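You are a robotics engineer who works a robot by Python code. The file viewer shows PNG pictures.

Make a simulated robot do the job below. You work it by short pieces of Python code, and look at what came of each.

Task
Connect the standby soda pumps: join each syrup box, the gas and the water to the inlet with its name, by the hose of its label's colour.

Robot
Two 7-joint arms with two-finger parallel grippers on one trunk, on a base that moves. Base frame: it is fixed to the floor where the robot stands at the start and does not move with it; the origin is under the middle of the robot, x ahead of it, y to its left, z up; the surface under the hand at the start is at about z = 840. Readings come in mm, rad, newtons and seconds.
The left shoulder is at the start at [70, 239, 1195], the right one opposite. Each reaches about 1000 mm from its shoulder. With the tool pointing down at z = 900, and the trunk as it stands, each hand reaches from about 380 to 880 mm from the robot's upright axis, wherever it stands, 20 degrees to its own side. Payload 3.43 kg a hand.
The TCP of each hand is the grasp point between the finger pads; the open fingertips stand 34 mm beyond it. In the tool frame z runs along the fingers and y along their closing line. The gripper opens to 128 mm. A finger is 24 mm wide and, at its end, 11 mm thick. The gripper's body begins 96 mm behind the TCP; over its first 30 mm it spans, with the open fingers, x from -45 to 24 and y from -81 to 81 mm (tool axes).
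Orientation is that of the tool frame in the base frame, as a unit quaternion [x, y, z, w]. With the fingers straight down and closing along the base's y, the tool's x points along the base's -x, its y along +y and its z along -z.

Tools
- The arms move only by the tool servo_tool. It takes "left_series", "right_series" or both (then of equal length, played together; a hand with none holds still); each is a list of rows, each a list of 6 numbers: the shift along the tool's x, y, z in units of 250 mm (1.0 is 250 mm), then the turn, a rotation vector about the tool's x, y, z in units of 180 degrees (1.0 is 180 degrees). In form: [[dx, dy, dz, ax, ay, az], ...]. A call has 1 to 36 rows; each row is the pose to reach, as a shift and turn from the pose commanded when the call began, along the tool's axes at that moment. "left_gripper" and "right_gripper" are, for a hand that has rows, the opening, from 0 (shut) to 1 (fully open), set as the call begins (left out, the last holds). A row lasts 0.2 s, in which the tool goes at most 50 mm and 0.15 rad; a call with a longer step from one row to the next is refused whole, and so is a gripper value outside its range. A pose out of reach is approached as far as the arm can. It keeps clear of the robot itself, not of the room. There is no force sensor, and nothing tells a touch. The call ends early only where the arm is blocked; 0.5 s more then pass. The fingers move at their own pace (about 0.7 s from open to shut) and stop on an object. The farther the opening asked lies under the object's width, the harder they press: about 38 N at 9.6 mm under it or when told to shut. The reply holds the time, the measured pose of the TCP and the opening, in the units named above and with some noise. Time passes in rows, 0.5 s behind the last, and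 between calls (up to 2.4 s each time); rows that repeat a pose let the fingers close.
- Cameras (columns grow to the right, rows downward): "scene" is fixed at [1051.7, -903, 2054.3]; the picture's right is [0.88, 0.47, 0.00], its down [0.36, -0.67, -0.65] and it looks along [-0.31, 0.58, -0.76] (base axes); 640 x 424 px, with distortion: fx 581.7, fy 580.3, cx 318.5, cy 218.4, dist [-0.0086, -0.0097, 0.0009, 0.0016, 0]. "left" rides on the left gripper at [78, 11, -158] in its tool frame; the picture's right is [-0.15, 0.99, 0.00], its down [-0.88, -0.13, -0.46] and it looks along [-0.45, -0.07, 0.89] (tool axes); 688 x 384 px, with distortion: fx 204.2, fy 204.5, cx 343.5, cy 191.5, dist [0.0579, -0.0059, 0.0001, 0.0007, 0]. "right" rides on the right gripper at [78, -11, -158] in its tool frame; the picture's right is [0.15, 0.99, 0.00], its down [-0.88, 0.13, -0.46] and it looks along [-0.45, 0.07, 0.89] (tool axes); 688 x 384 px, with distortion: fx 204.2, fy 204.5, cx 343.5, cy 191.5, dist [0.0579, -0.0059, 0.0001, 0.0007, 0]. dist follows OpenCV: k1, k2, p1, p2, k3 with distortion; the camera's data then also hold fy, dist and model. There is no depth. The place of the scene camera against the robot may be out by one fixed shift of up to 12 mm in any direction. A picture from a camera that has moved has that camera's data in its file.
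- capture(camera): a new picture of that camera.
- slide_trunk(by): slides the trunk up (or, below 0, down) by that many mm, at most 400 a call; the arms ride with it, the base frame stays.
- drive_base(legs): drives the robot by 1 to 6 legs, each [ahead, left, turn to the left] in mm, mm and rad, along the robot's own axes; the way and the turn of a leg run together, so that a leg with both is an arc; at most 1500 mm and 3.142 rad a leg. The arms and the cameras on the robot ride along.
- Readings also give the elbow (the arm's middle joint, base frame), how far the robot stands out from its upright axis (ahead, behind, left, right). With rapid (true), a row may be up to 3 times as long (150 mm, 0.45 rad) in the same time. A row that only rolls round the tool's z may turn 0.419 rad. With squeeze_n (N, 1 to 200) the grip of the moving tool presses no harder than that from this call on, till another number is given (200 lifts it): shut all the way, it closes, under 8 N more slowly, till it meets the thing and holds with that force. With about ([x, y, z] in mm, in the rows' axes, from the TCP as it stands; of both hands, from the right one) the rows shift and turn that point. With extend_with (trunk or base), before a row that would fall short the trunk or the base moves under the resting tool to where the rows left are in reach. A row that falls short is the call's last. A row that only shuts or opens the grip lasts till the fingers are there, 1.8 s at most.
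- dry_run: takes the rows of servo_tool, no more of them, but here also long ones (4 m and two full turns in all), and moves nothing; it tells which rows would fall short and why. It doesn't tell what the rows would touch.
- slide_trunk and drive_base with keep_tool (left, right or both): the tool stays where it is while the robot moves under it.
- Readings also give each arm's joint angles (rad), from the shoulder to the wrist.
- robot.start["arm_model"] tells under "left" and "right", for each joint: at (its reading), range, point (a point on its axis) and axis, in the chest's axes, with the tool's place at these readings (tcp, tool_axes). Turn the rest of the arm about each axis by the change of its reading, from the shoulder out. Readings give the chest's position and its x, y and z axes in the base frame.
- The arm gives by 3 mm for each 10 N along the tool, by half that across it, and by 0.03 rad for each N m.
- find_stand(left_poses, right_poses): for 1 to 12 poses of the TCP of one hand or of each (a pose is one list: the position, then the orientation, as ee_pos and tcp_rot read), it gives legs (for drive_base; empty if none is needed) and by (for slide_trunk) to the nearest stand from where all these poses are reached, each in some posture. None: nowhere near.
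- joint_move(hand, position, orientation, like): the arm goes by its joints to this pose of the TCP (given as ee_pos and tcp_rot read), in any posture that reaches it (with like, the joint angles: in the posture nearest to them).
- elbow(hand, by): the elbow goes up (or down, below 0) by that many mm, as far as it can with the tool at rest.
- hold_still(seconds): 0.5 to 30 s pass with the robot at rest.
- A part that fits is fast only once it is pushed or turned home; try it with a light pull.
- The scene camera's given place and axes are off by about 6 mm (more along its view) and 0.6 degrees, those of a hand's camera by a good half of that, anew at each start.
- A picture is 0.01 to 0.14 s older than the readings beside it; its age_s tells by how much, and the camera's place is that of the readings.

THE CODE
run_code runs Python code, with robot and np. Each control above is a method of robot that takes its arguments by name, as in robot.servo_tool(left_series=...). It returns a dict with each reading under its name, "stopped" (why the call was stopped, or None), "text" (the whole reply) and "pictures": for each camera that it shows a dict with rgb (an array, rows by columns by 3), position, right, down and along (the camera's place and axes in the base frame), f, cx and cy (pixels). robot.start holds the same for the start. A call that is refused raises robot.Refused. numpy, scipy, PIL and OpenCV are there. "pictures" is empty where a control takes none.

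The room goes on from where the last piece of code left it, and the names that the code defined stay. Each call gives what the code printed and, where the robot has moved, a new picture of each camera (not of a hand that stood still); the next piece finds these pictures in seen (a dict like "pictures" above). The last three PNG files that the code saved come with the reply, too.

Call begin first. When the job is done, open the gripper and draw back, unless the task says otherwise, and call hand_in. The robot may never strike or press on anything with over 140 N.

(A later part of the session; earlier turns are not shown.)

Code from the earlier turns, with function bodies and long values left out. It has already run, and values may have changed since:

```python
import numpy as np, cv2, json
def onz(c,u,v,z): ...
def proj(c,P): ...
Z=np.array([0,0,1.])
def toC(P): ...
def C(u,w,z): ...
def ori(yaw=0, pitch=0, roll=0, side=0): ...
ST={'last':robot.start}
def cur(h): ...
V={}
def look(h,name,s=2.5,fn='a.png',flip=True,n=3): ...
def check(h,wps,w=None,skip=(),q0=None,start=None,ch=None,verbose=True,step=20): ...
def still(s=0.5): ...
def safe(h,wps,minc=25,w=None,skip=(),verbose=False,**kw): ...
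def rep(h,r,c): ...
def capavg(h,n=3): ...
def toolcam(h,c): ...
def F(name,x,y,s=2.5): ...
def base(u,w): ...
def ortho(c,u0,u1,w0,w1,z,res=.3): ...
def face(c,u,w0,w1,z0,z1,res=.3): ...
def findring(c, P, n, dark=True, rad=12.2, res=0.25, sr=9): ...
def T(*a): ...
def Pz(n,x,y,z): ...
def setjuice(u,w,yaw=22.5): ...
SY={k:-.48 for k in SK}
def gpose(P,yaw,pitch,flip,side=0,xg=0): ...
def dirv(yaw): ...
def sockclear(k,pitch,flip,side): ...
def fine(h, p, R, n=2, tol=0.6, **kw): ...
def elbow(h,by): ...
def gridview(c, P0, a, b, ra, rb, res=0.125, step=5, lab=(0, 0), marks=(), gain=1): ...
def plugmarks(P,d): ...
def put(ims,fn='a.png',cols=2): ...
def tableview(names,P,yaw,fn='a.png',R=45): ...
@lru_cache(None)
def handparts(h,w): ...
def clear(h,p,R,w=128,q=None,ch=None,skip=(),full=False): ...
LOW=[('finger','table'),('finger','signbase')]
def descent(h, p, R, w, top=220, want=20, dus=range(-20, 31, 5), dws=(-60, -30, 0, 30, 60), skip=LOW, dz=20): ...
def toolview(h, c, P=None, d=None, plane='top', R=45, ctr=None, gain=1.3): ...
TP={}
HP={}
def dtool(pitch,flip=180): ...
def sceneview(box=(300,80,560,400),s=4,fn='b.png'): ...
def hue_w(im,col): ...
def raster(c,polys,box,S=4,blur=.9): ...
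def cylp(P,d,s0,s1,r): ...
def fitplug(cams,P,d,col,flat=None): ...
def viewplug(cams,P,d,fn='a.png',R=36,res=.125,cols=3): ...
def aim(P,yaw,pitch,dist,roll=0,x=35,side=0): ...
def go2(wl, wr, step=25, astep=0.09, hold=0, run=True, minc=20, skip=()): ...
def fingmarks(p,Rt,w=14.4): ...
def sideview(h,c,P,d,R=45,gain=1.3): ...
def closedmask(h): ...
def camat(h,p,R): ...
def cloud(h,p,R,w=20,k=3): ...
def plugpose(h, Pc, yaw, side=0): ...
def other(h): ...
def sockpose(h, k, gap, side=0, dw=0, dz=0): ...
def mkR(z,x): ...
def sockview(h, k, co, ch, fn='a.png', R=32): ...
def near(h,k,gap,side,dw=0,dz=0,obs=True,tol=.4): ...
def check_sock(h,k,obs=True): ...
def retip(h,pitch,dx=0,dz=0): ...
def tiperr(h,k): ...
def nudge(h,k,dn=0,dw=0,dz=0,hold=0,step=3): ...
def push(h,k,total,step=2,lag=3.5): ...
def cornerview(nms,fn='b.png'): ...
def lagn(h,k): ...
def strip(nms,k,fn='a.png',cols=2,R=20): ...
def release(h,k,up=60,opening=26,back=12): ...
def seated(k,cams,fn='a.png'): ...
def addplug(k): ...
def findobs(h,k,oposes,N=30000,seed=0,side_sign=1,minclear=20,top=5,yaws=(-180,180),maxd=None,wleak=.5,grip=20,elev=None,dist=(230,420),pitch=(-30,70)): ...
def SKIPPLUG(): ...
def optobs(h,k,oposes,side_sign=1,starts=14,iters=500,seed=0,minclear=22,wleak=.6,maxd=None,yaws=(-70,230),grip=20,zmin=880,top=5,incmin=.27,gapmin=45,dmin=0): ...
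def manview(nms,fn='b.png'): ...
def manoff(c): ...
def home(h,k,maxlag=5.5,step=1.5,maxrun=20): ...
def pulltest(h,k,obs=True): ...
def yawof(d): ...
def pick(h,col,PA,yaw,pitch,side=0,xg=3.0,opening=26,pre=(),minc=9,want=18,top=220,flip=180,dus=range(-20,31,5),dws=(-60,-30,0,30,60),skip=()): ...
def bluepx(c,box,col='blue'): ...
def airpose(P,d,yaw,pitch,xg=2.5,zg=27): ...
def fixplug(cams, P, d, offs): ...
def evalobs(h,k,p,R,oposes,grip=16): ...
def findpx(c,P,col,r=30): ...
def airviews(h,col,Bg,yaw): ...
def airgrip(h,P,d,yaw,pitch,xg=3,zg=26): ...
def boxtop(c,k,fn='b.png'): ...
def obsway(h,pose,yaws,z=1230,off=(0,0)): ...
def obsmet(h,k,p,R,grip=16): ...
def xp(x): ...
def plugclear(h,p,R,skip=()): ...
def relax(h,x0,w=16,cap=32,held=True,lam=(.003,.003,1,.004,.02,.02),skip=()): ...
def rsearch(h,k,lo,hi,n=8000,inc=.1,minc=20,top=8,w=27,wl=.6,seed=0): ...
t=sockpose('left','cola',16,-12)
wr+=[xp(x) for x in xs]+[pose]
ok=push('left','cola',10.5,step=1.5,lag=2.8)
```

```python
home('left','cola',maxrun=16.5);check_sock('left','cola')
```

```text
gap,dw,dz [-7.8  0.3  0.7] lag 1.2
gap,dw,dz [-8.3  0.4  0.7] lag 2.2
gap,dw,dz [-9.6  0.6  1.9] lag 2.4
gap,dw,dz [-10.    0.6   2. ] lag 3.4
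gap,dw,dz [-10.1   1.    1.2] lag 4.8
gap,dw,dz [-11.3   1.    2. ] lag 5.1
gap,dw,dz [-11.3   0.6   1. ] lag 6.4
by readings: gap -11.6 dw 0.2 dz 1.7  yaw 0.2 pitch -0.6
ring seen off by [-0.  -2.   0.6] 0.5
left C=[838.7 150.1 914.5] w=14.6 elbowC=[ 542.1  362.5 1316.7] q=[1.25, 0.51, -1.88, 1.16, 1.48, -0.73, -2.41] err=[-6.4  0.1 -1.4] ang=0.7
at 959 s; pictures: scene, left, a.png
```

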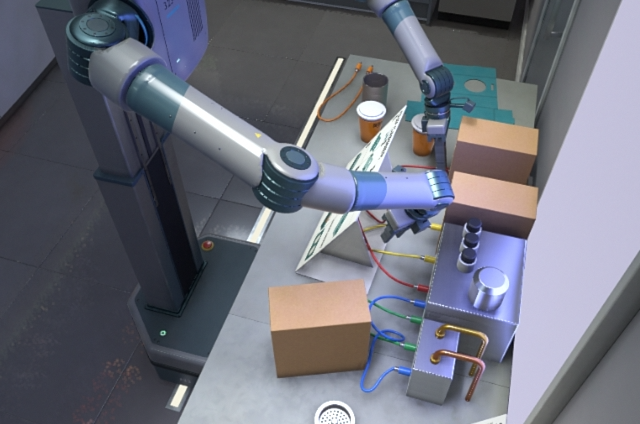

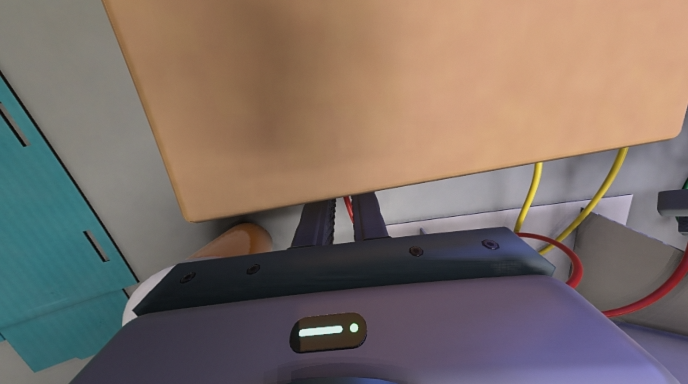

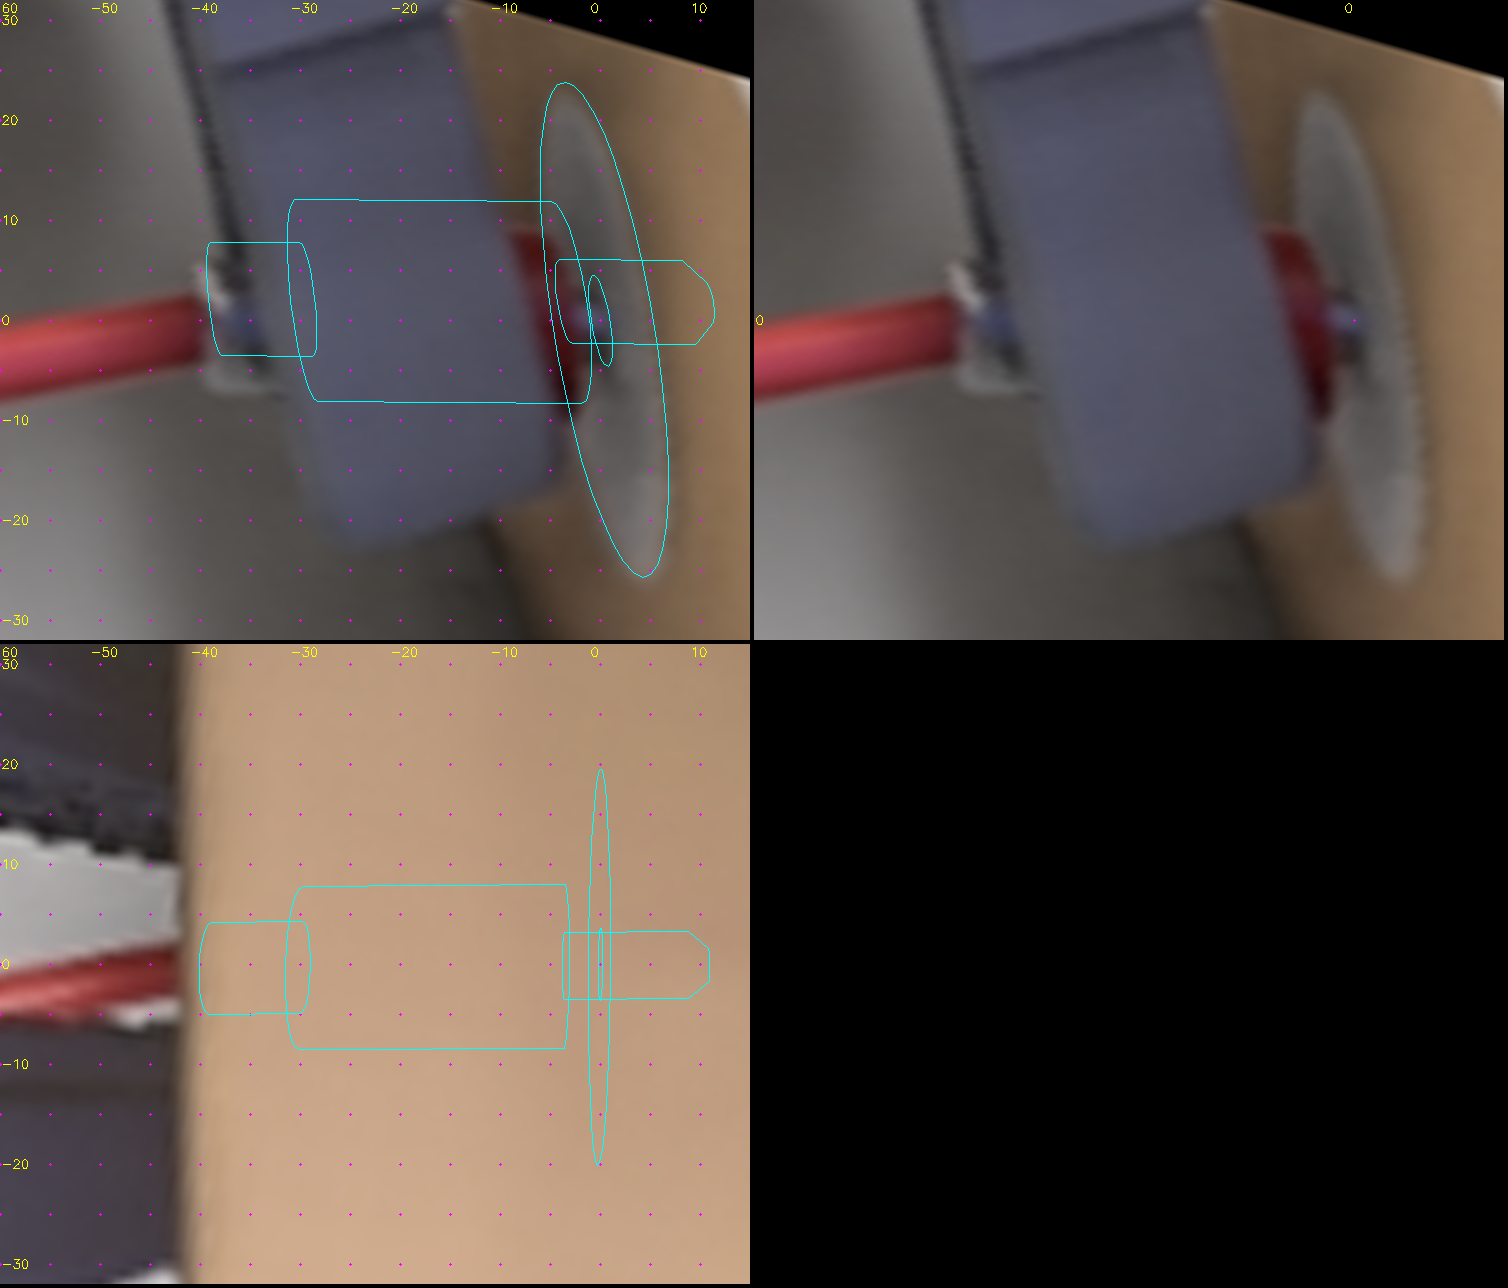

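```python
home('left','cola',maxlag=8,step=1.2,maxrun=4.8);check_sock('left','cola')
```

```text
gap,dw,dz [-15.1   1.5   1.6] lag 3.9
gap,dw,dz [-15.7   1.1   1.5] lag 4.4
gap,dw,dz [-15.7   1.2   1.5] lag 5.6
gap,dw,dz [-15.7   1.2   1.5] lag 6.8
by readings: gap -15.7 dw 0.6 dz 1.7  yaw 0.1 pitch -0.8
ring seen off by [-0.  -1.2 -2.9] 0.22
left C=[843.1 150.7 915.1] w=14.6 elbowC=[ 543.3  358.1 1312.7] q=[1.25, 0.5, -1.87, 1.14, 1.49, -0.74, -2.43] err=[-6.8  0.8 -0.8] ang=0.8
at 961 s; pictures: scene, left, a.png
```

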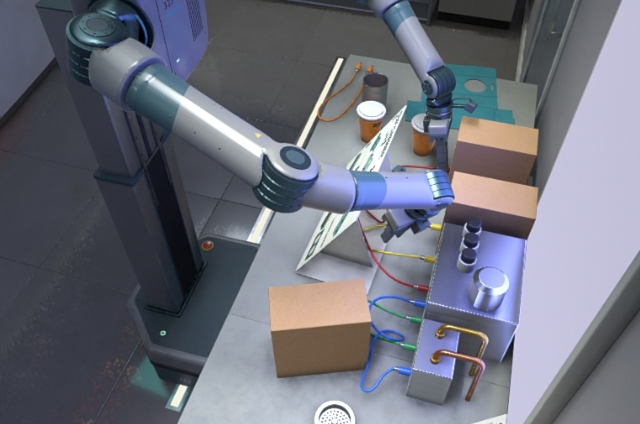

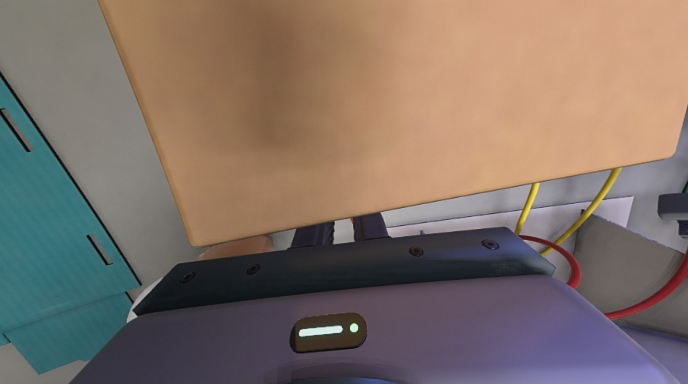

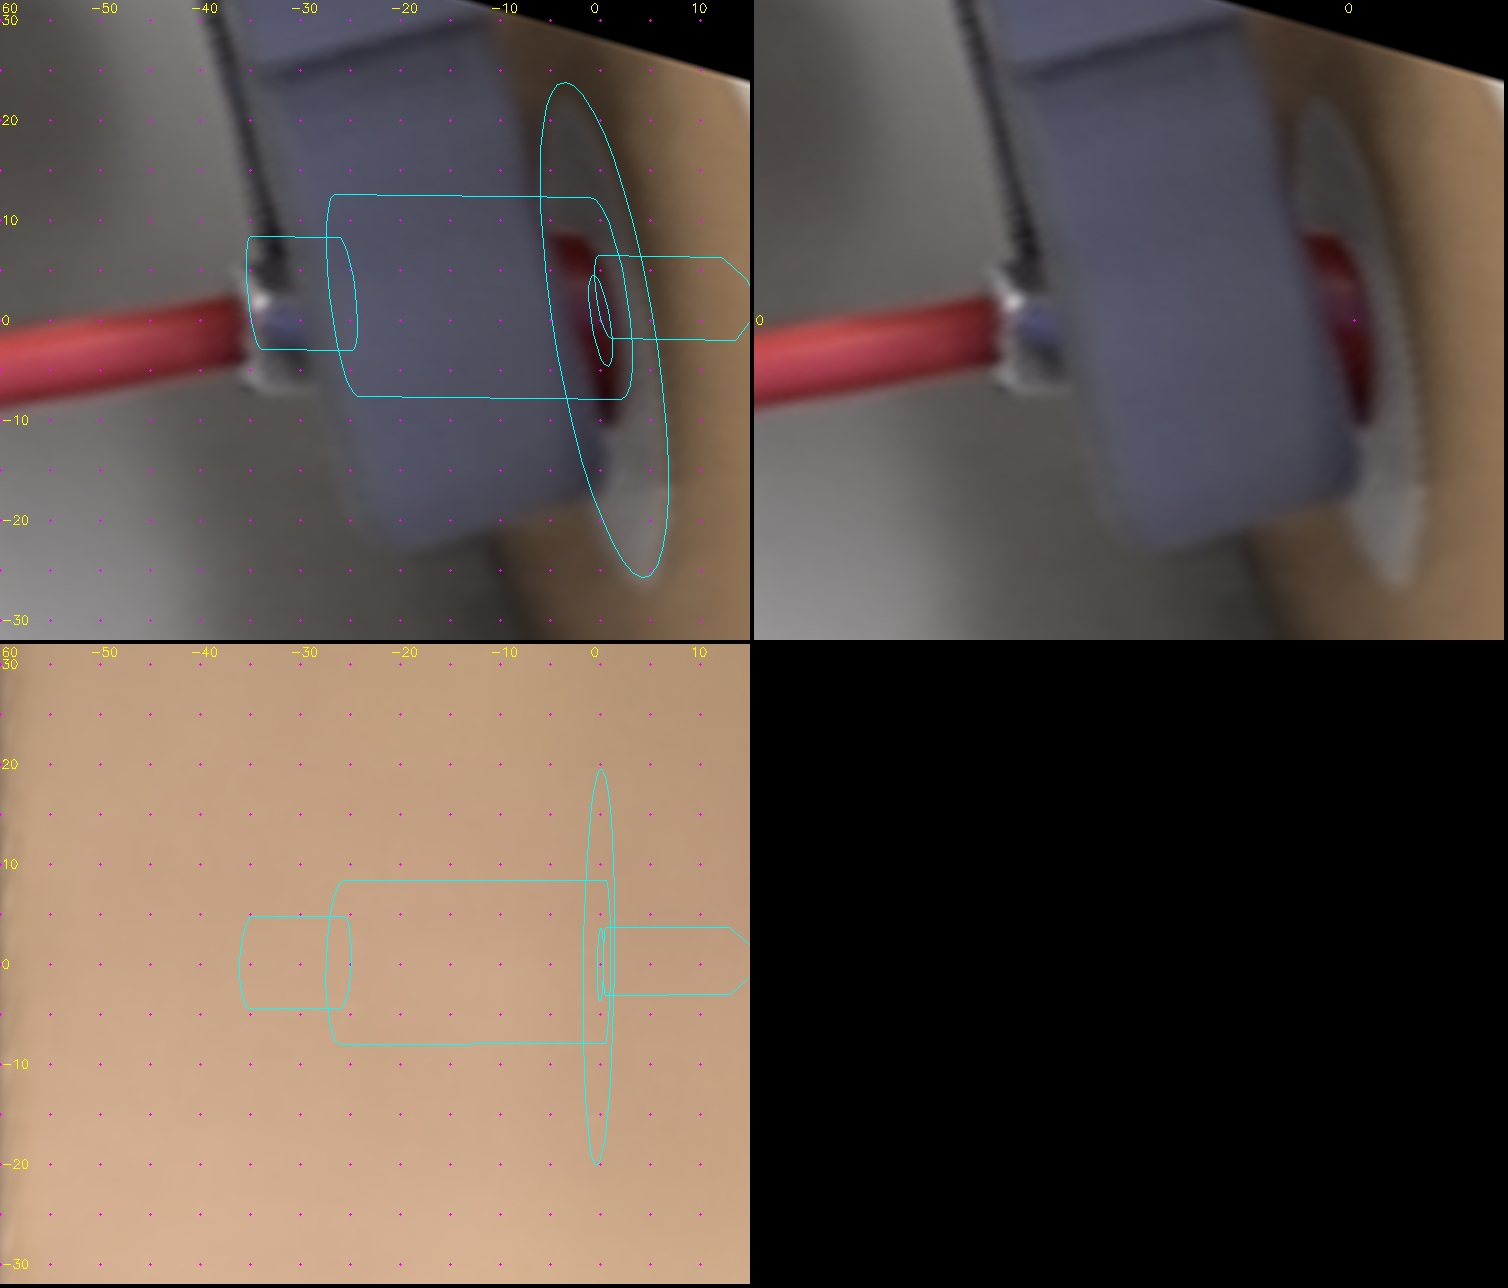

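```python
pulltest('left','cola')
p,R=cur('left');n=dirv(SY['cola'])
print(check('left',[(p-3*n,R),(p-5*n-30*R[:,2],R),(p-13*n-60*R[:,2],R),(p-13*n-150*R[:,2],R)],w=26,skip=LOW))
```

```text
pull: moved 0.1 lag -2.2
back [-15.7   1.2   1.6] 0.9964574501457781
   [840.9 150.  915.9] (5.3, 'finger', 'cola') ikerr 0.000 [1.27, 0.51, -1.9, 1.18, 1.48, -0.71, -2.4]
   [831.7 156.2 944.4] (9.9, 'finger', 'cola') ikerr 0.000 [1.32, 0.56, -1.91, 1.29, 1.46, -0.74, -2.34]
   [816.5 162.4 972.8] (22.2, 'finger', 'cola') ikerr 0.000 [1.37, 0.62, -1.93, 1.41, 1.42, -0.77, -2.27]
   [ 794.9  180.8 1058.3] (33.2, 'body', 'sign') ikerr 0.000 [1.51, 0.74, -1.91, 1.61, 1.44, -0.87, -2.21]
((5.3, 'finger', 'cola'), np.float64(6.640992956232716e-13), array([ 1.5,  0.7, -1.9,  1.6,  1.4, -0.9, -2.2]))
at 964 s; pictures: scene, b.png
```

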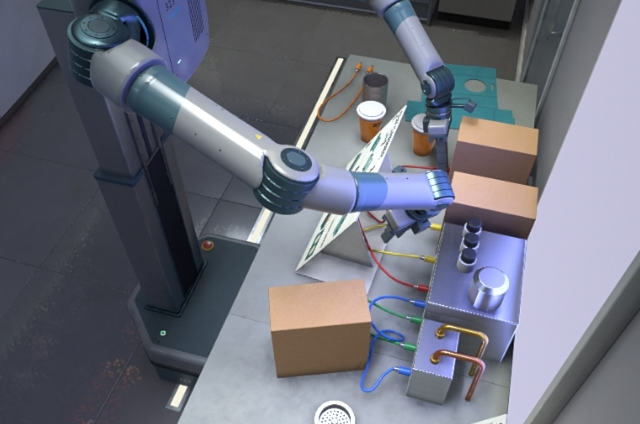

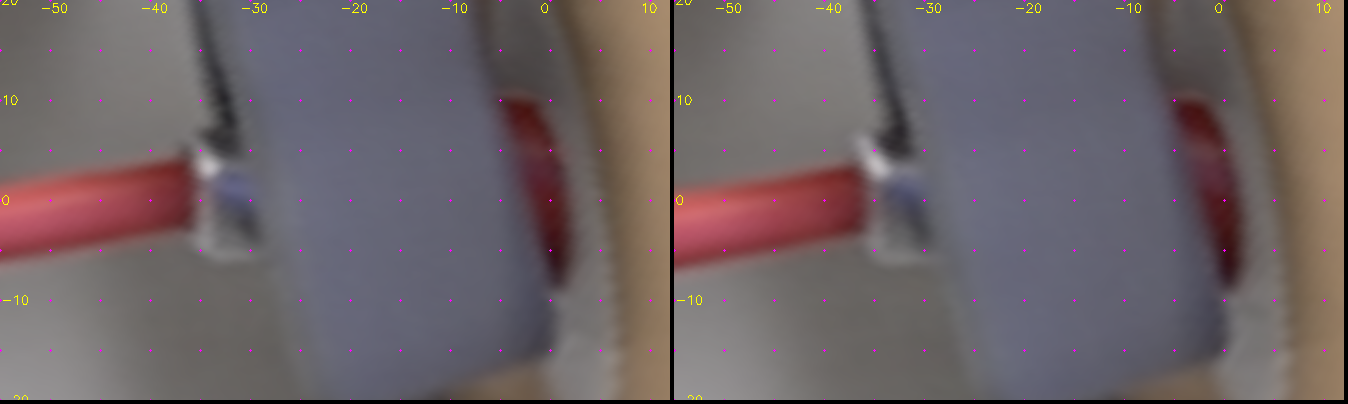

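```python
release('left','cola',up=60,back=10);addplug('cola');still()
cl=look('left','cl',fn=None);cr=look('right','cr',fn=None)
seated('cola',[cl,cr])
```

```text
left C=[816.6 163.3 972.3] w=26.4 elbowC=[ 531.8  406.6 1358.8] q=[1.37, 0.62, -1.92, 1.41, 1.4, -0.77, -2.25] err=[ 0.1  0.9 -0.5] ang=0.5
view off the face by 3 deg
view off the face by 14 deg
at 968 s; pictures: scene, left, a.png
```

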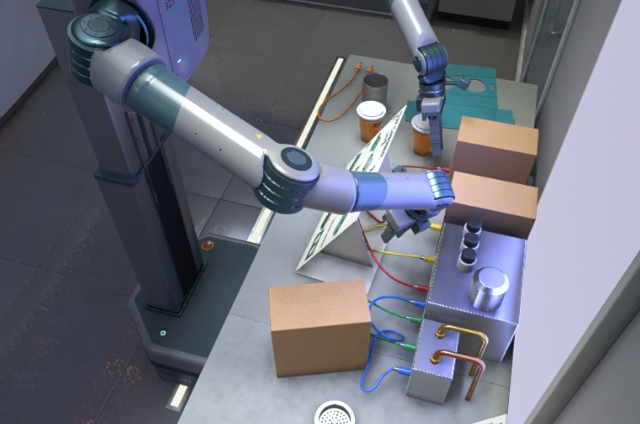

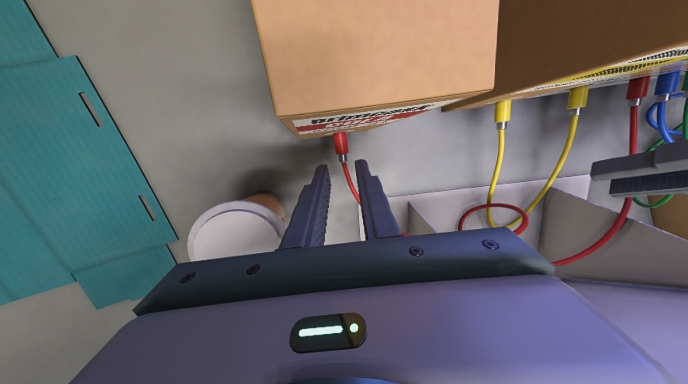

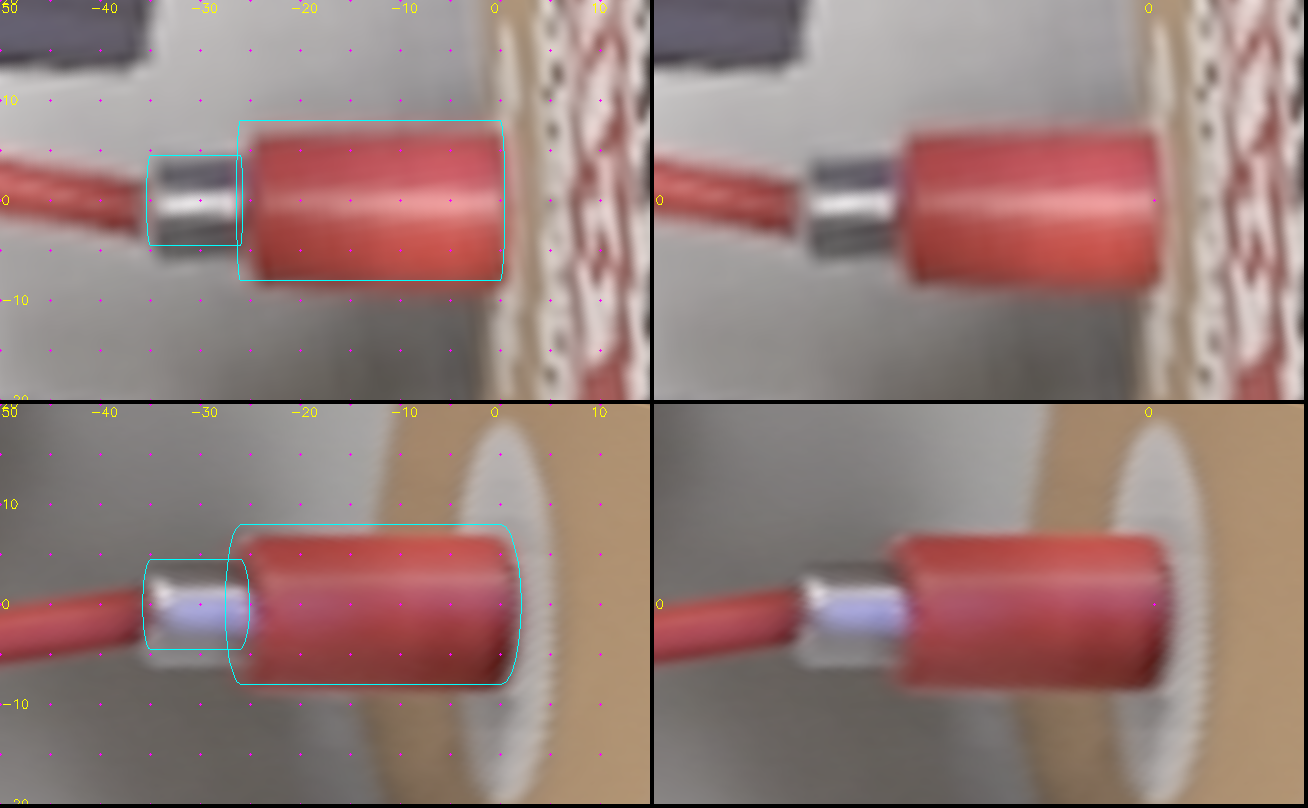

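```python
p,R=cur('left')
okl=safe('left',[(p-90*R[:,2],R),(C(770,200,1200),ori(0,12,180,-5)),(C(700,230,1300),ori(0,10,180))],minc=20,skip=LOW)
okr=safe('right',wr[::-1][1:6]+[(C(760,-230,1300),ori(90,10,180))],minc=22,skip=LOW,step=25)
c=sceneview((290,40,560,410),4)
```

```text
left C=[ 698.9  230.4 1297.3] w=26.4 elbowC=[ 441.6  495.3 1549.1] q=[1.98, 0.9, -1.87, 1.96, 1.66, -1.4, -2.12] err=[-1.1  0.4 -2.7] ang=0.2
right C=[ 760.8 -231.4 1299.7] w=26.8 elbowC=[ 535.1 -528.7 1548.2] q=[1.88, 0.64, -1.81, 1.61, -1.23, 1.37, -0.64] err=[ 0.8 -1.4 -0.3] ang=0.4
at 976 s; pictures: scene, right, left, b.png
```

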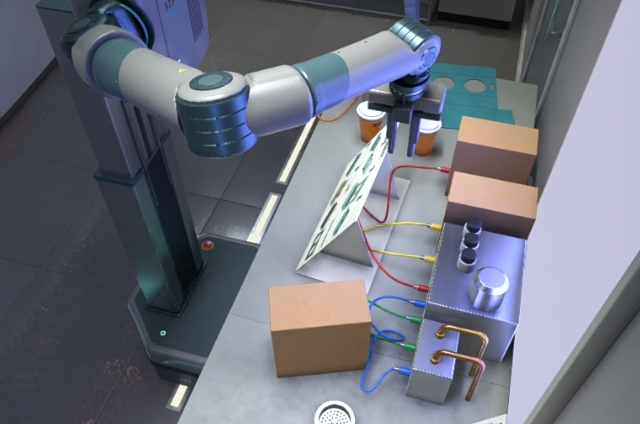

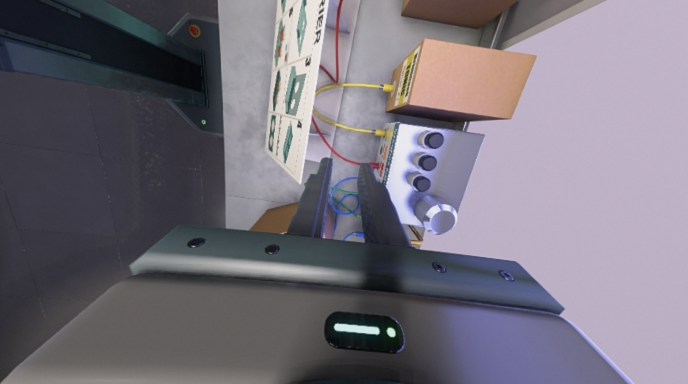

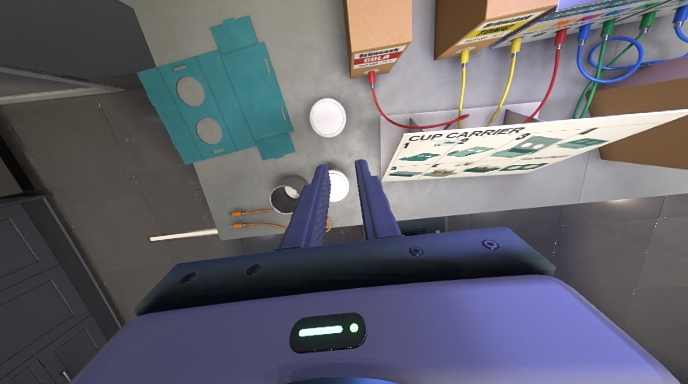

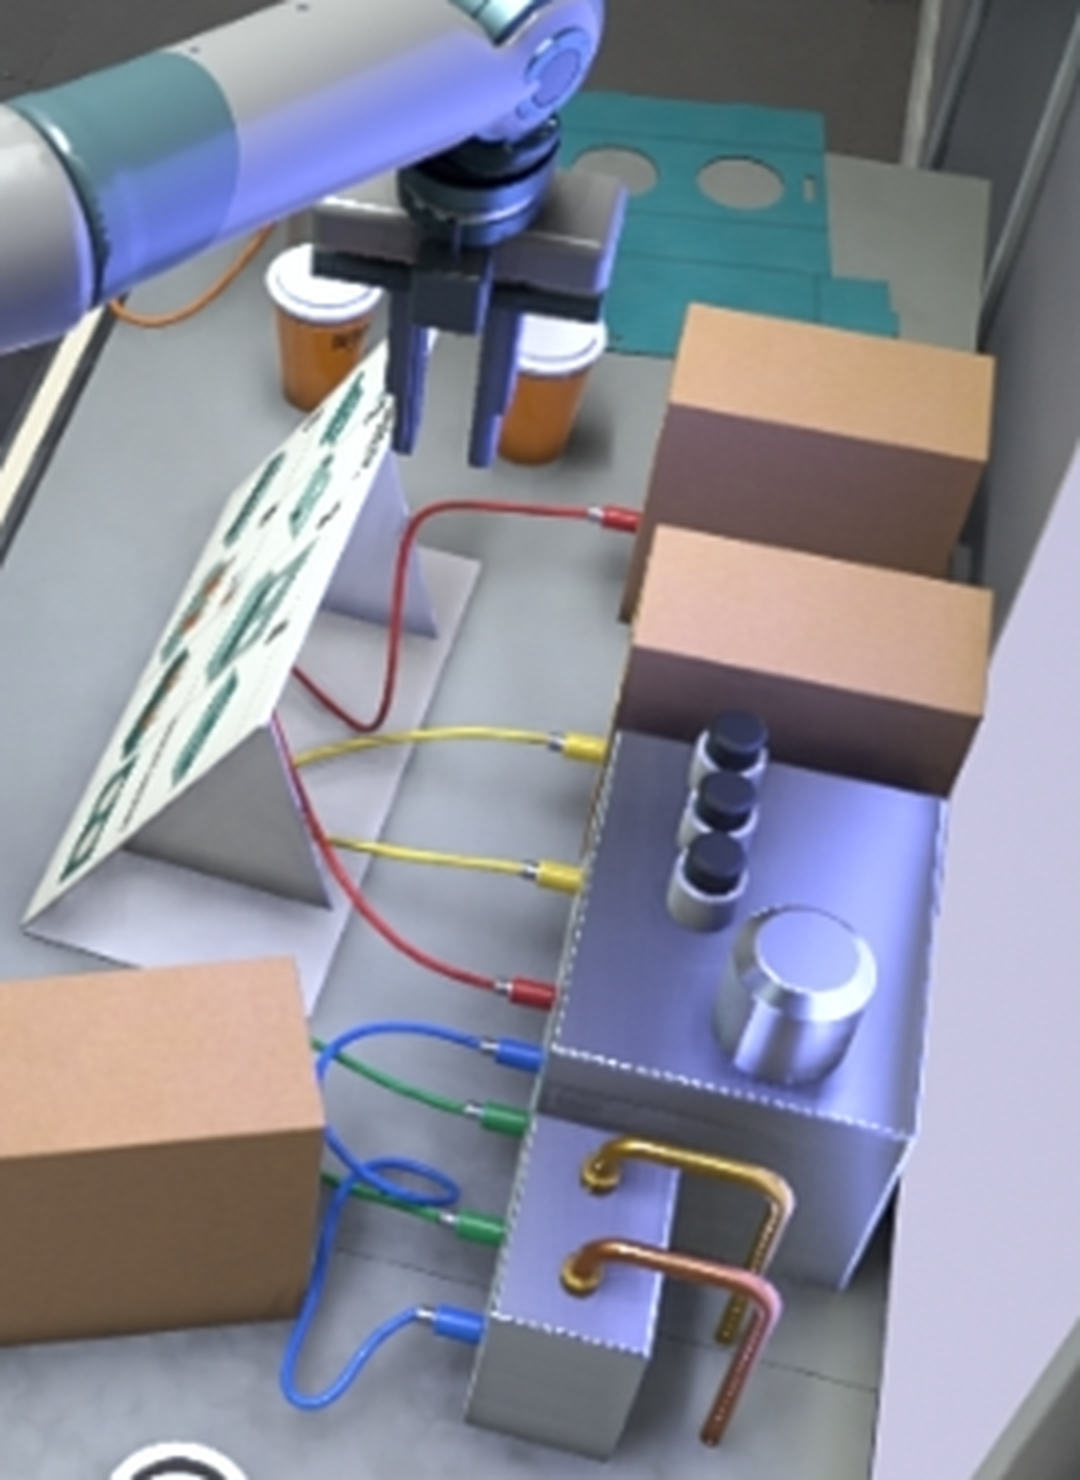

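```python
c=look('left','l',fn=None)
for px in[(65,230),(100,290),(120,330),(30,205)]:
    try: print(px,toC(onz(c,*px,0)))
    except Exception as e: print(e)
for px in[(237,213),(237,226)]: print(px,toC(onz(c,*px,849.5)))
for px in[(219,239),(140,20),(200,180)]: print('edge',px,toC(onz(c,*px,840)))
print(ST['last']['stands out'],ST['last']['trunk travel left (down, up)'],toC(ST['last']['chest position']))
```

```text
(65, 230) [ 265.1 2470.6    0. ]
(100, 290) [-303.7 2480.9    0. ]
(120, 330) [-746.2 2507.     0. ]
(30, 205) [ 489.  2599.5    0. ]
(237, 213) [527.6 615.4 849.5]
(237, 226) [481.9 628.9 849.5]
edge (219, 239) [438.  709.8 840. ]
edge (140, 20) [1055.9  696.1  840. ]
edge (200, 180) [648.8 702.2 840. ]
[714.0, 299.0, 634.0, 549.0] [-923.0, 17.0] [ 114.9  -63.7 1442.9]
at 976 s; pictures: none, as the robot has not moved
```

```python
base(15,640)
PN=C(478,630,849.5);PF=C(523,621,849.5)
g=gpose(PN,90,13,180,0,3.5)
print(check('left',[(g[0]+300*Z+C(20,120,0),ori(45,10,180)),(g[0]+150*Z,g[1]),g],w=26,skip=LOW))
g=gpose(PF,90,13,180,0,3.5)
print(check('right',[(g[0]+300*Z+C(20,-120,0),g[1]),(g[0]+150*Z,g[1]),g],w=26,skip=LOW))
```

```text
None [ 21.4 642.8   0. ] 0.5175221387211224
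left C=[ 607.9  932.6 1299.6] w=26.4 elbowC=[ 351.8 1196.9 1549.4] q=[1.98, 0.9, -1.87, 1.96, 1.66, -1.4, -2.12]
right C=[ 668.8  472.8 1300.7] w=26.8 elbowC=[ 440.3  176.9 1546.7] q=[1.88, 0.64, -1.81, 1.61, -1.22, 1.37, -0.64]
   [ 498.   740.1 1176.7] (287.9, 'finger', 'can') ikerr 0.000 [1.79, 0.41, -1.93, 2.19, 1.48, -1.38, -0.6]
   [ 478.   620.1 1026.7] (116.5, 'finger', 'can') ikerr 0.000 [1.48, 0.04, -1.99, 1.8, 1.43, -1.4, 0.22]
   [478.  620.1 876.7] (75.1, 'body', 'table') ikerr 0.000 [1.25, -0.02, -2.13, 1.53, 1.26, -1.25, 0.14]
((75.1, 'body', 'table'), np.float64(5.207034116672861e-15), array([ 1.2, -0. , -2.1,  1.5,  1.3, -1.3,  0.1]))
   [ 543.   491.1 1176.7] (148.1, 'finger', 'can') ikerr 0.000 [1.75, 0.76, -1.91, 2.08, -1.5, 1.1, -0.29]
   [ 523.   611.1 1026.7] (89.8, 'finger', 'can') ikerr 0.000 [1.48, 0.44, -1.99, 1.95, -1.83, 0.95, 0.01]
   [523.  611.1 876.7] (61.5, 'body', 'can') ikerr 0.000 [1.24, 0.37, -2.07, 1.68, -1.99, 0.8, -0.05]
((61.5, 'body', 'can'), np.float64(1.4275098104403312e-13), array([ 1.2,  0.4, -2.1,  1.7, -2. ,  0.8, -0.1]))
at 980 s; pictures: scene, right, left
```

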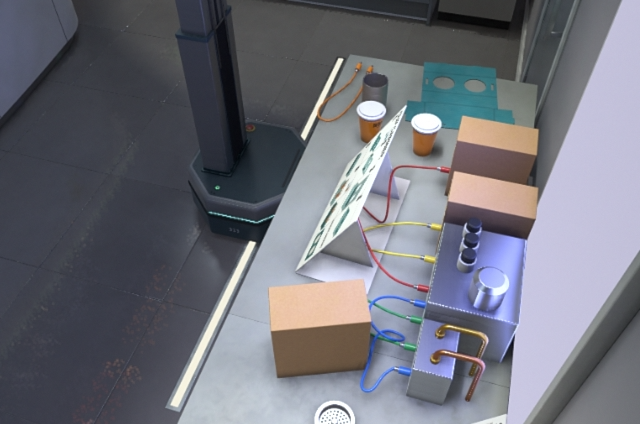

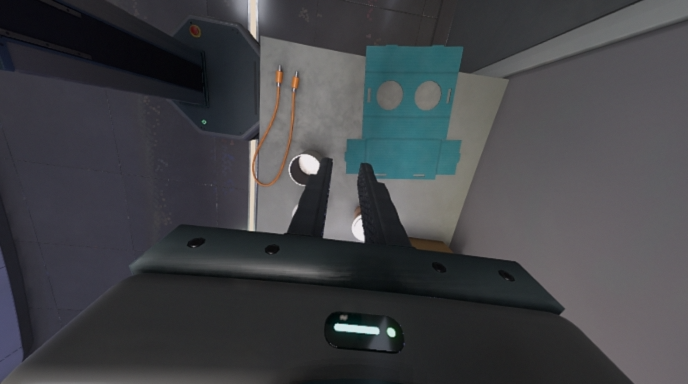

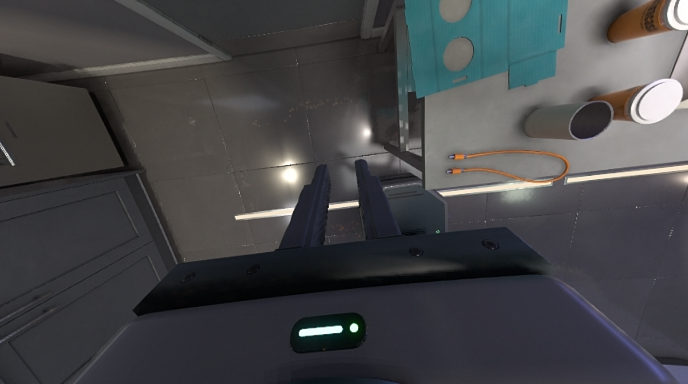

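```python
R90=ori(90,13,180)
ok=safe('right',[(C(620,330,1300),ori(90,10,180))])
ok=safe('left',[(C(600,800,1150),ori(50,10,180)),(C(620,640,1000),R90),(C(625,625,900),R90)],minc=20,skip=LOW)
if ok:
    still(1);look('left','o1',fn=None)
    safe('left',[(C(560,620,940),R90),(C(500,615,925),R90)],minc=20,skip=LOW);still(1);look('left','o2',fn=None)
    safe('left',[(C(395,615,905),R90)],minc=20,skip=LOW);still(1);look('left','o3',fn=None)
    cams=[V['o1'],V['o2'],V['o3']];OR={}
    ims=[]
    for nm,P in(('near',PN),('far',PF)):
        P1,d1=fitplug([V['o2']],P,dirv(90),'orange',flat=True);P2,d2=fitplug(cams,P1,d1,'orange')
        print(nm,toC(P1),yawof(d1),'|',toC(P2),yawof(d2),'tilt',np.degrees(np.arcsin(d2[2])));OR[nm]=(P1,d1,P2,d2)
        viewplug(cams,P2,d2,fn=nm+'.png')
```

```text
right C=[ 619.7  330.3 1299.2] w=26.8 elbowC=[ 356.2   73.  1527.4] q=[1.92, 0.96, -1.82, 1.76, -1.25, 1.45, -0.8] err=[-0.3  0.3 -0.8] ang=0.3
left C=[622.7 622.7 900.7] w=26.4 elbowC=[ 488.3  834.2 1301.4] q=[1.26, -0.05, -2.01, 1.09, 1.4, -1.28, -0.32] err=[-2.3 -2.3  0.7] ang=0.3
left C=[499.8 613.6 925.3] w=26.4 elbowC=[ 494.1  860.5 1319.9] q=[1.32, 0.0, -2.06, 1.56, 1.31, -1.32, 0.1] err=[-0.2 -1.4  0.3] ang=0.3
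left C=[394.3 616.  906.7] w=26.4 elbowC=[ 488.2  846.  1292. ] q=[1.25, -0.02, -2.13, 1.78, 1.19, -1.35, 0.4] err=[-0.7  1.   1.7] ang=0.3
near [486.  621.9 849.5] 85.87118457018752 | [485.9 621.6 850.5] 85.230498697856 tilt 6.036917497731159
far [534.  619.3 849.5] 93.13112644474732 | [527.7 615.1 850.3] 83.10617619705982 tilt 3.6581406044241715
at 992 s; pictures: scene, right, left, near.png, far.png
```

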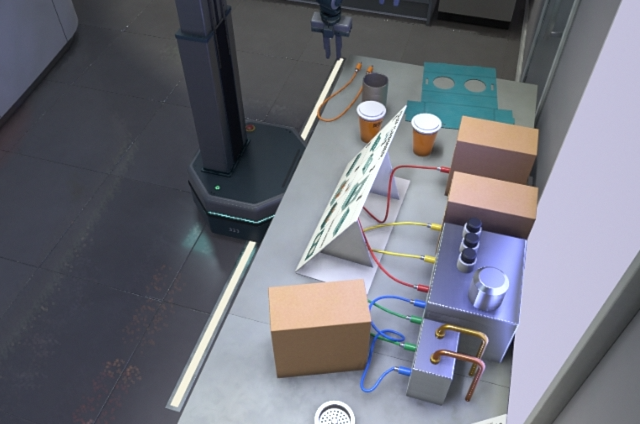

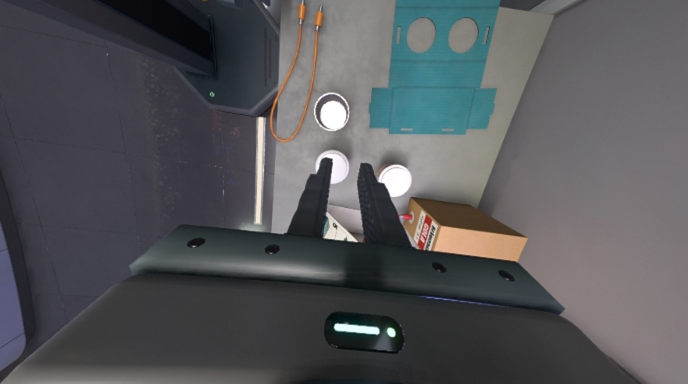

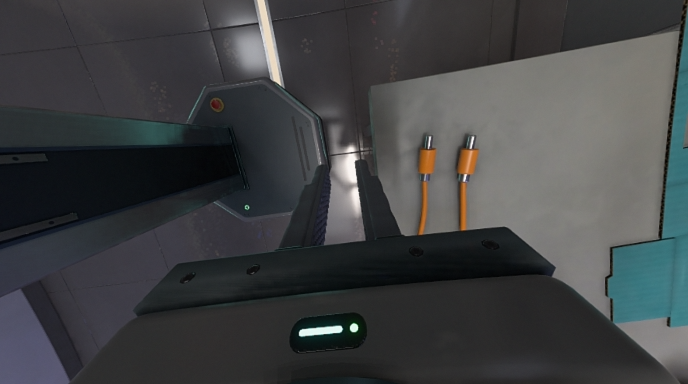

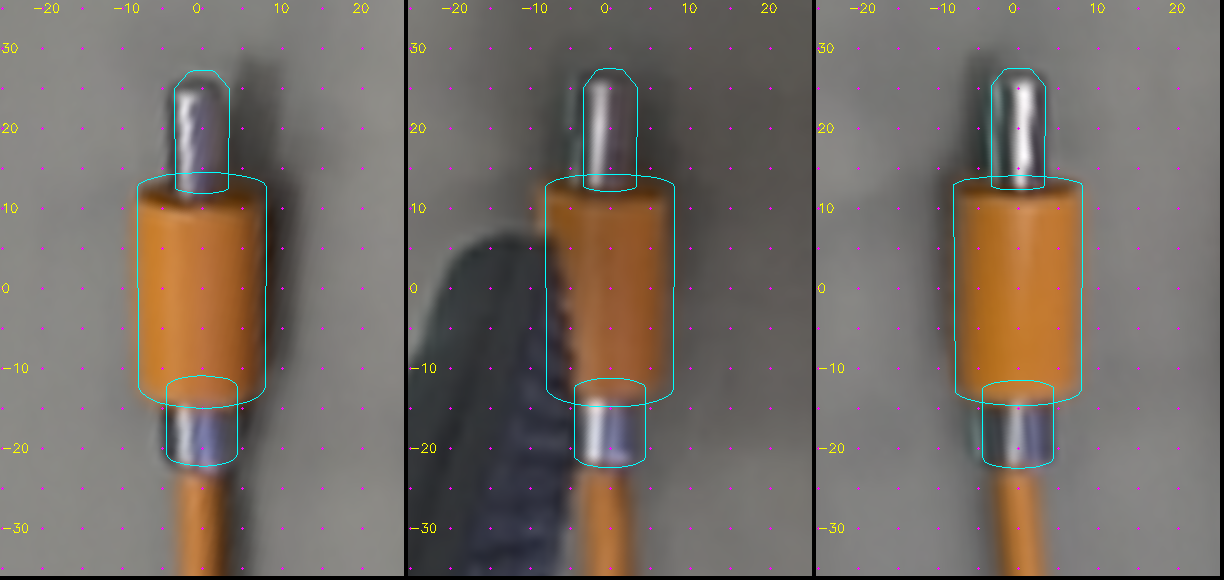

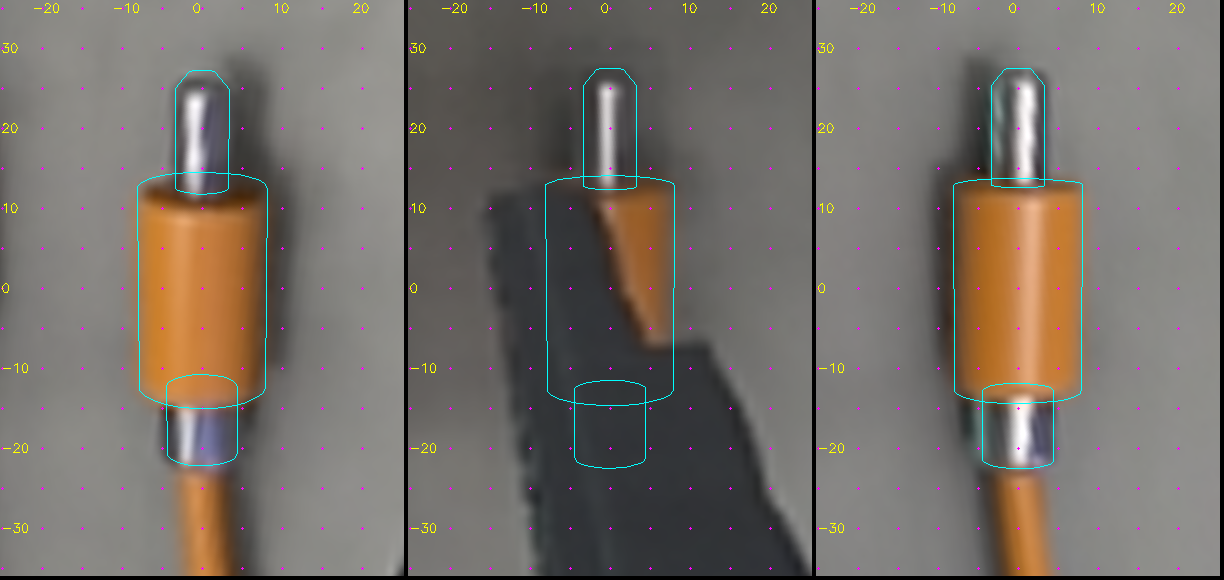

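```python
for nm in OR:
    P2,d2=fitplug([V['o1'],V['o3']],*OR[nm][2:],'orange');print(nm,toC(P2),yawof(d2),'tilt',np.degrees(np.arcsin(d2[2])))
Rs=ori(90,13,180,-25)
t=(C(385,610,850),Rs)
print(check('left',[t],skip=LOW),toC(camat('left',*t)['position']),proj(camat('left',*t),[PN,PF]))
Rs=ori(90,13,180,25)
t=(C(640,620,890),Rs)
print(check('left',[(C(395,615,940),R90),(C(560,620,940),R90),t],skip=LOW),toC(camat('left',*t)['position']),proj(camat('left',*t),[PN,PF]))
```

```text
near [485.8 621.4 850.6] 85.13290816214784 tilt 6.378843227688559
far [527.6 615.1 850.3] 83.18446475829008 tilt 3.7664325223801263
   [385. 610. 850.] (70.5, 'body', 'table') ikerr 0.000 [1.08, -0.13, -2.3, 1.77, 0.7, -1.57, 0.76]
((70.5, 'body', 'table'), np.float64(6.14678670404651e-11), array([ 1.1, -0.1, -2.3,  1.8,  0.7, -1.6,  0.8])) [ 321.7  649.7 1012. ] [[424.2 148.2]
 [457.3 150.3]]
   [395. 615. 940.] (123.8, 'body', 'table') ikerr 0.000 [1.3, -0.01, -2.1, 1.85, 1.23, -1.38, 0.41]
   [560. 620. 940.] (77.4, 'finger', 'can') ikerr 0.000 [1.35, 0.01, -2.04, 1.41, 1.38, -1.3, -0.07]
   [640. 620. 890.] (76.4, 'finger', 'can') ikerr 0.103 [1.16, -0.22, -1.94, 0.45, 1.76, -1.56, -0.92]
((76.4, 'finger', 'can'), np.float64(0.10268179169777017), array([ 1.2, -0.2, -1.9,  0.5,  1.8, -1.6, -0.9])) [ 723.4  659.7 1042.6] [[251.2 174.9]
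 [276.9 180.2]]
at 992 s; pictures: none, as the robot has not moved
```

```python
PA=C(485.8,621.4,851.2)
wp=pick('left','orange',PA,85.2,19,0,3.5,top=100,dus=(0,),dws=(0,),pre=[(C(395,615,960),R90)])
```

```text
left C=[483.8 609.2 978.1] w=26.4 elbowC=[ 502.2  834.6 1354.9] q=[1.4, -0.05, -2.05, 1.65, 1.38, -1.45, 0.12] err=[-1.   0.4  0.9] ang=0.2
left C=[485.5 606.7 900.4] w=26.4 elbowC=[ 486.   819.  1303.6] q=[1.28, -0.09, -2.12, 1.48, 1.3, -1.37, 0.06] err=[ 0.8 -2.1 -1.8] ang=0.1
refit [0.3 0.2 0. ] -0.14548690550589072
left C=[485.3 607.3 878.4] w=26.4 elbowC=[ 477.6  819.9 1287. ] q=[1.24, -0.1, -2.14, 1.44, 1.27, -1.35, 0.05] err=[ 1.1 -2.1  1.2] ang=0.2
left C=[484.9 609.5 877.6] w=14.7 elbowC=[ 483.2  818.6 1286.7] q=[1.24, -0.09, -2.14, 1.44, 1.27, -1.35, 0.05] err=[0.7 0.1 0.4] ang=0.1
[array([ 3.1,  0. , 29.7]), array([0.9, 0. , 0.3])]
at 999 s; pictures: scene, left, a.png
```

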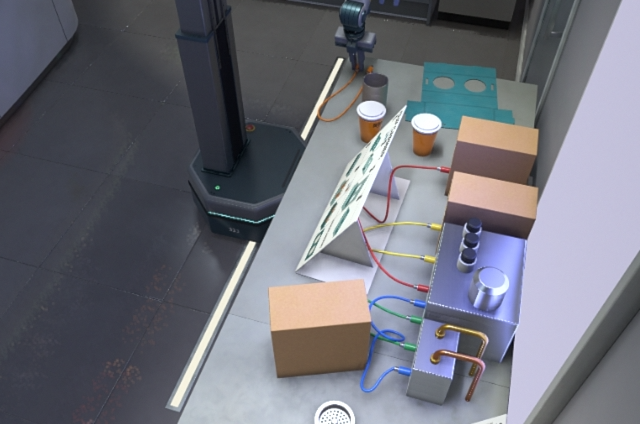

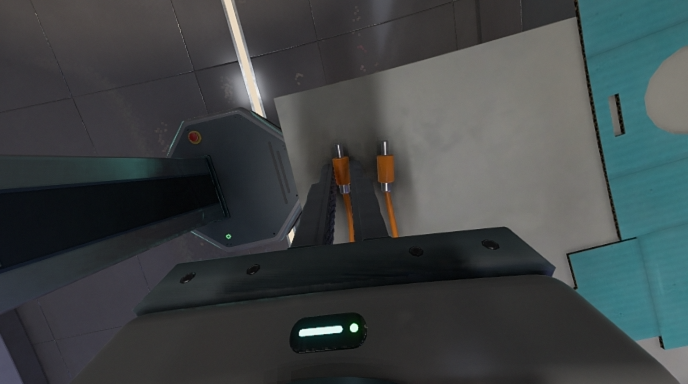

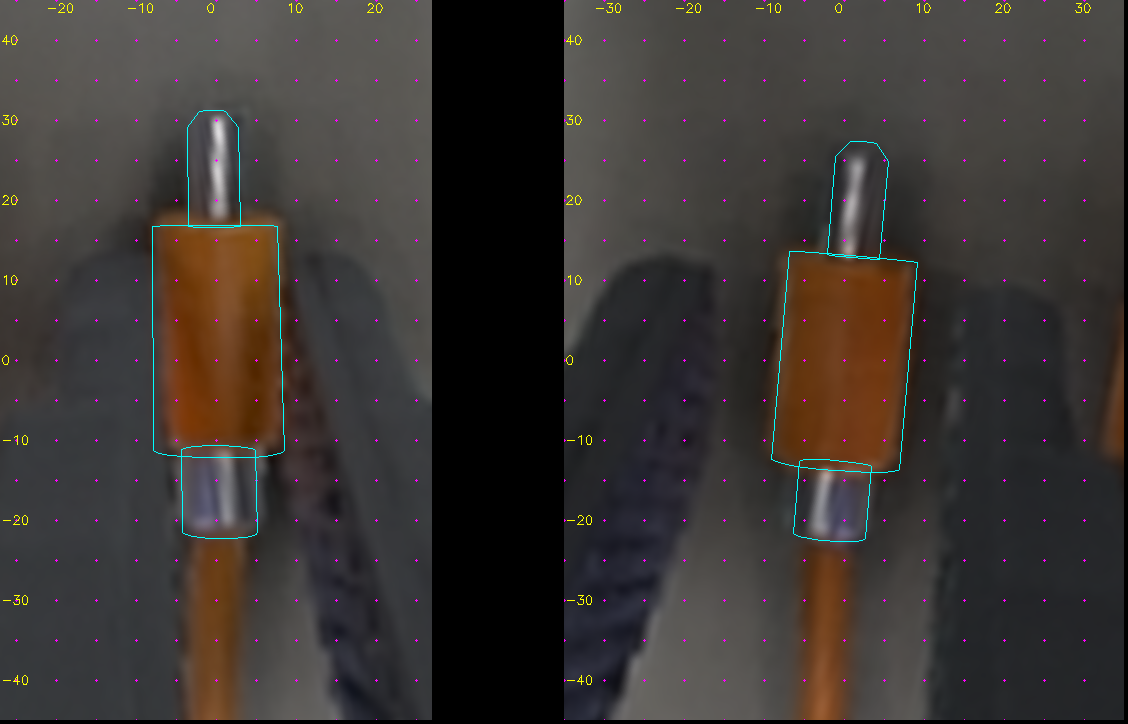

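```python
HP['left']=[np.array([4.0,0,30.2]),dtool(13)]
t=(C(690,600,900),ori(100,13,180,28))
c=camat('right',*t);print(toC(c['position']),proj(c,[PA]))
wr=[(C(700,480,1150),ori(90,10,180)),(C(720,580,1000),ori(100,13,180,20)),t]
print(check('right',wr,skip=LOW))
from scipy.spatial import cKDTree
def handgap(pl,pr): return cKDTree(cloud('left',*pl)).query(cloud('right',*pr))[0].min()
print([round(handgap(cur('left'),x)) for x in wr])
```

```text
[ 752.8  649.5 1057. ] [[236.5 109. ]]
   [ 700.  480. 1150.] (137.7, 'finger', 'can') ikerr 0.000 [1.65, 0.57, -1.87, 1.5, -1.37, 1.19, -0.69]
   [ 720.  580. 1000.] (93.5, 'finger', 'can') ikerr 0.000 [1.32, 0.03, -1.82, 0.49, -1.14, 1.5, -1.29]
   [690. 600. 900.] (66.1, 'forearm', 'can') ikerr 0.145 [1.14, -0.17, -1.89, 0.05, -1.05, 1.59, -1.48]
((66.1, 'forearm', 'can'), np.float64(0.14474439009701567), array([ 1.1, -0.2, -1.9,  0.1, -1.1,  1.6, -1.5]))
[153, 142, 133]
at 999 s; pictures: none, as the robot has not moved
```

```python
for x in[(700,590,900,95,13,10),(720,590,900,95,13,0),(690,600,900,100,10,14),(740,600,895,100,10,0)]:
    t=xp(x);c=camat('right',*t);v=c['position']-PA
    print(x,toC(c['position']),proj(c,[PA]),'elev %.0f'%np.degrees(np.arcsin(v[2]/np.linalg.norm(v))),check('right',[(C(700,480,1150),ori(90,10,180)),t],skip=LOW,verbose=False),round(handgap(cur('left'),t)))
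```

```text
(700, 590, 900, 95, 13, 10) [ 715.1  629.3 1071.1] [[167.9 100.9]] elev 44 ((60.5, 'finger', 'can'), np.float64(1.2344007793389119e-11), array([ 1.2,  0.1, -1.8,  0.8, -1.3,  1.1, -1.1])) 106
(720, 590, 900, 95, 13, 0) [ 705.2  626.7 1071.7] [[95.5 84.5]] elev 45 ((63.6, 'forearm', 'can'), np.float64(1.9429882590387982e-12), array([ 1.2,  0.2, -1.9,  0.9, -1.4,  0.9, -1. ])) 107
(690, 600, 900, 100, 10, 14) [ 711.2  651.2 1067.3] [[191.2  94.2]] elev 44 ((61.8, 'finger', 'can'), np.float64(1.726459317236227e-10), array([ 1.2,  0.1, -1.9,  0.6, -1.3,  1.2, -1.2])) 104
(740, 600, 895, 100, 10, 0) [ 720.5  644.  1064.5] [[56.9 56.6]] elev 42 ((72.6, 'forearm', 'can'), np.float64(3.385297931951826e-11), array([ 1.2,  0.1, -1.9,  0.7, -1.4,  1. , -1.1])) 127
at 999 s; pictures: none, as the robot has not moved
```

```python
t=xp((730,595,892,96,11,2))
ok=safe('right',[(C(700,480,1150),ori(90,10,180)),(t[0]+80*Z,t[1]),t],skip=LOW)
if ok:
    still(1);cl=look('left','a',fn=None);cr=look('right','b',fn=None);TP['left']=cl['tcp']
    p,R=cl['tcp'];P,d=HP['left']
    put([sideview('left',cr,P,d),gridview(cr,p,R[:,0],-R[:,2],(-45,45),(-60,10),gain=1.4,step=100),toolview('left',cl,P,d)])
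```

```text
right C=[731.6 595.7 889.9] w=26.8 elbowC=[ 489.8  383.6 1282.7] q=[1.21, 0.13, -1.85, 0.75, -1.39, 1.02, -1.08] err=[ 1.6  0.7 -2.1] ang=0.2
at 1004 s; pictures: scene, right, a.png
```

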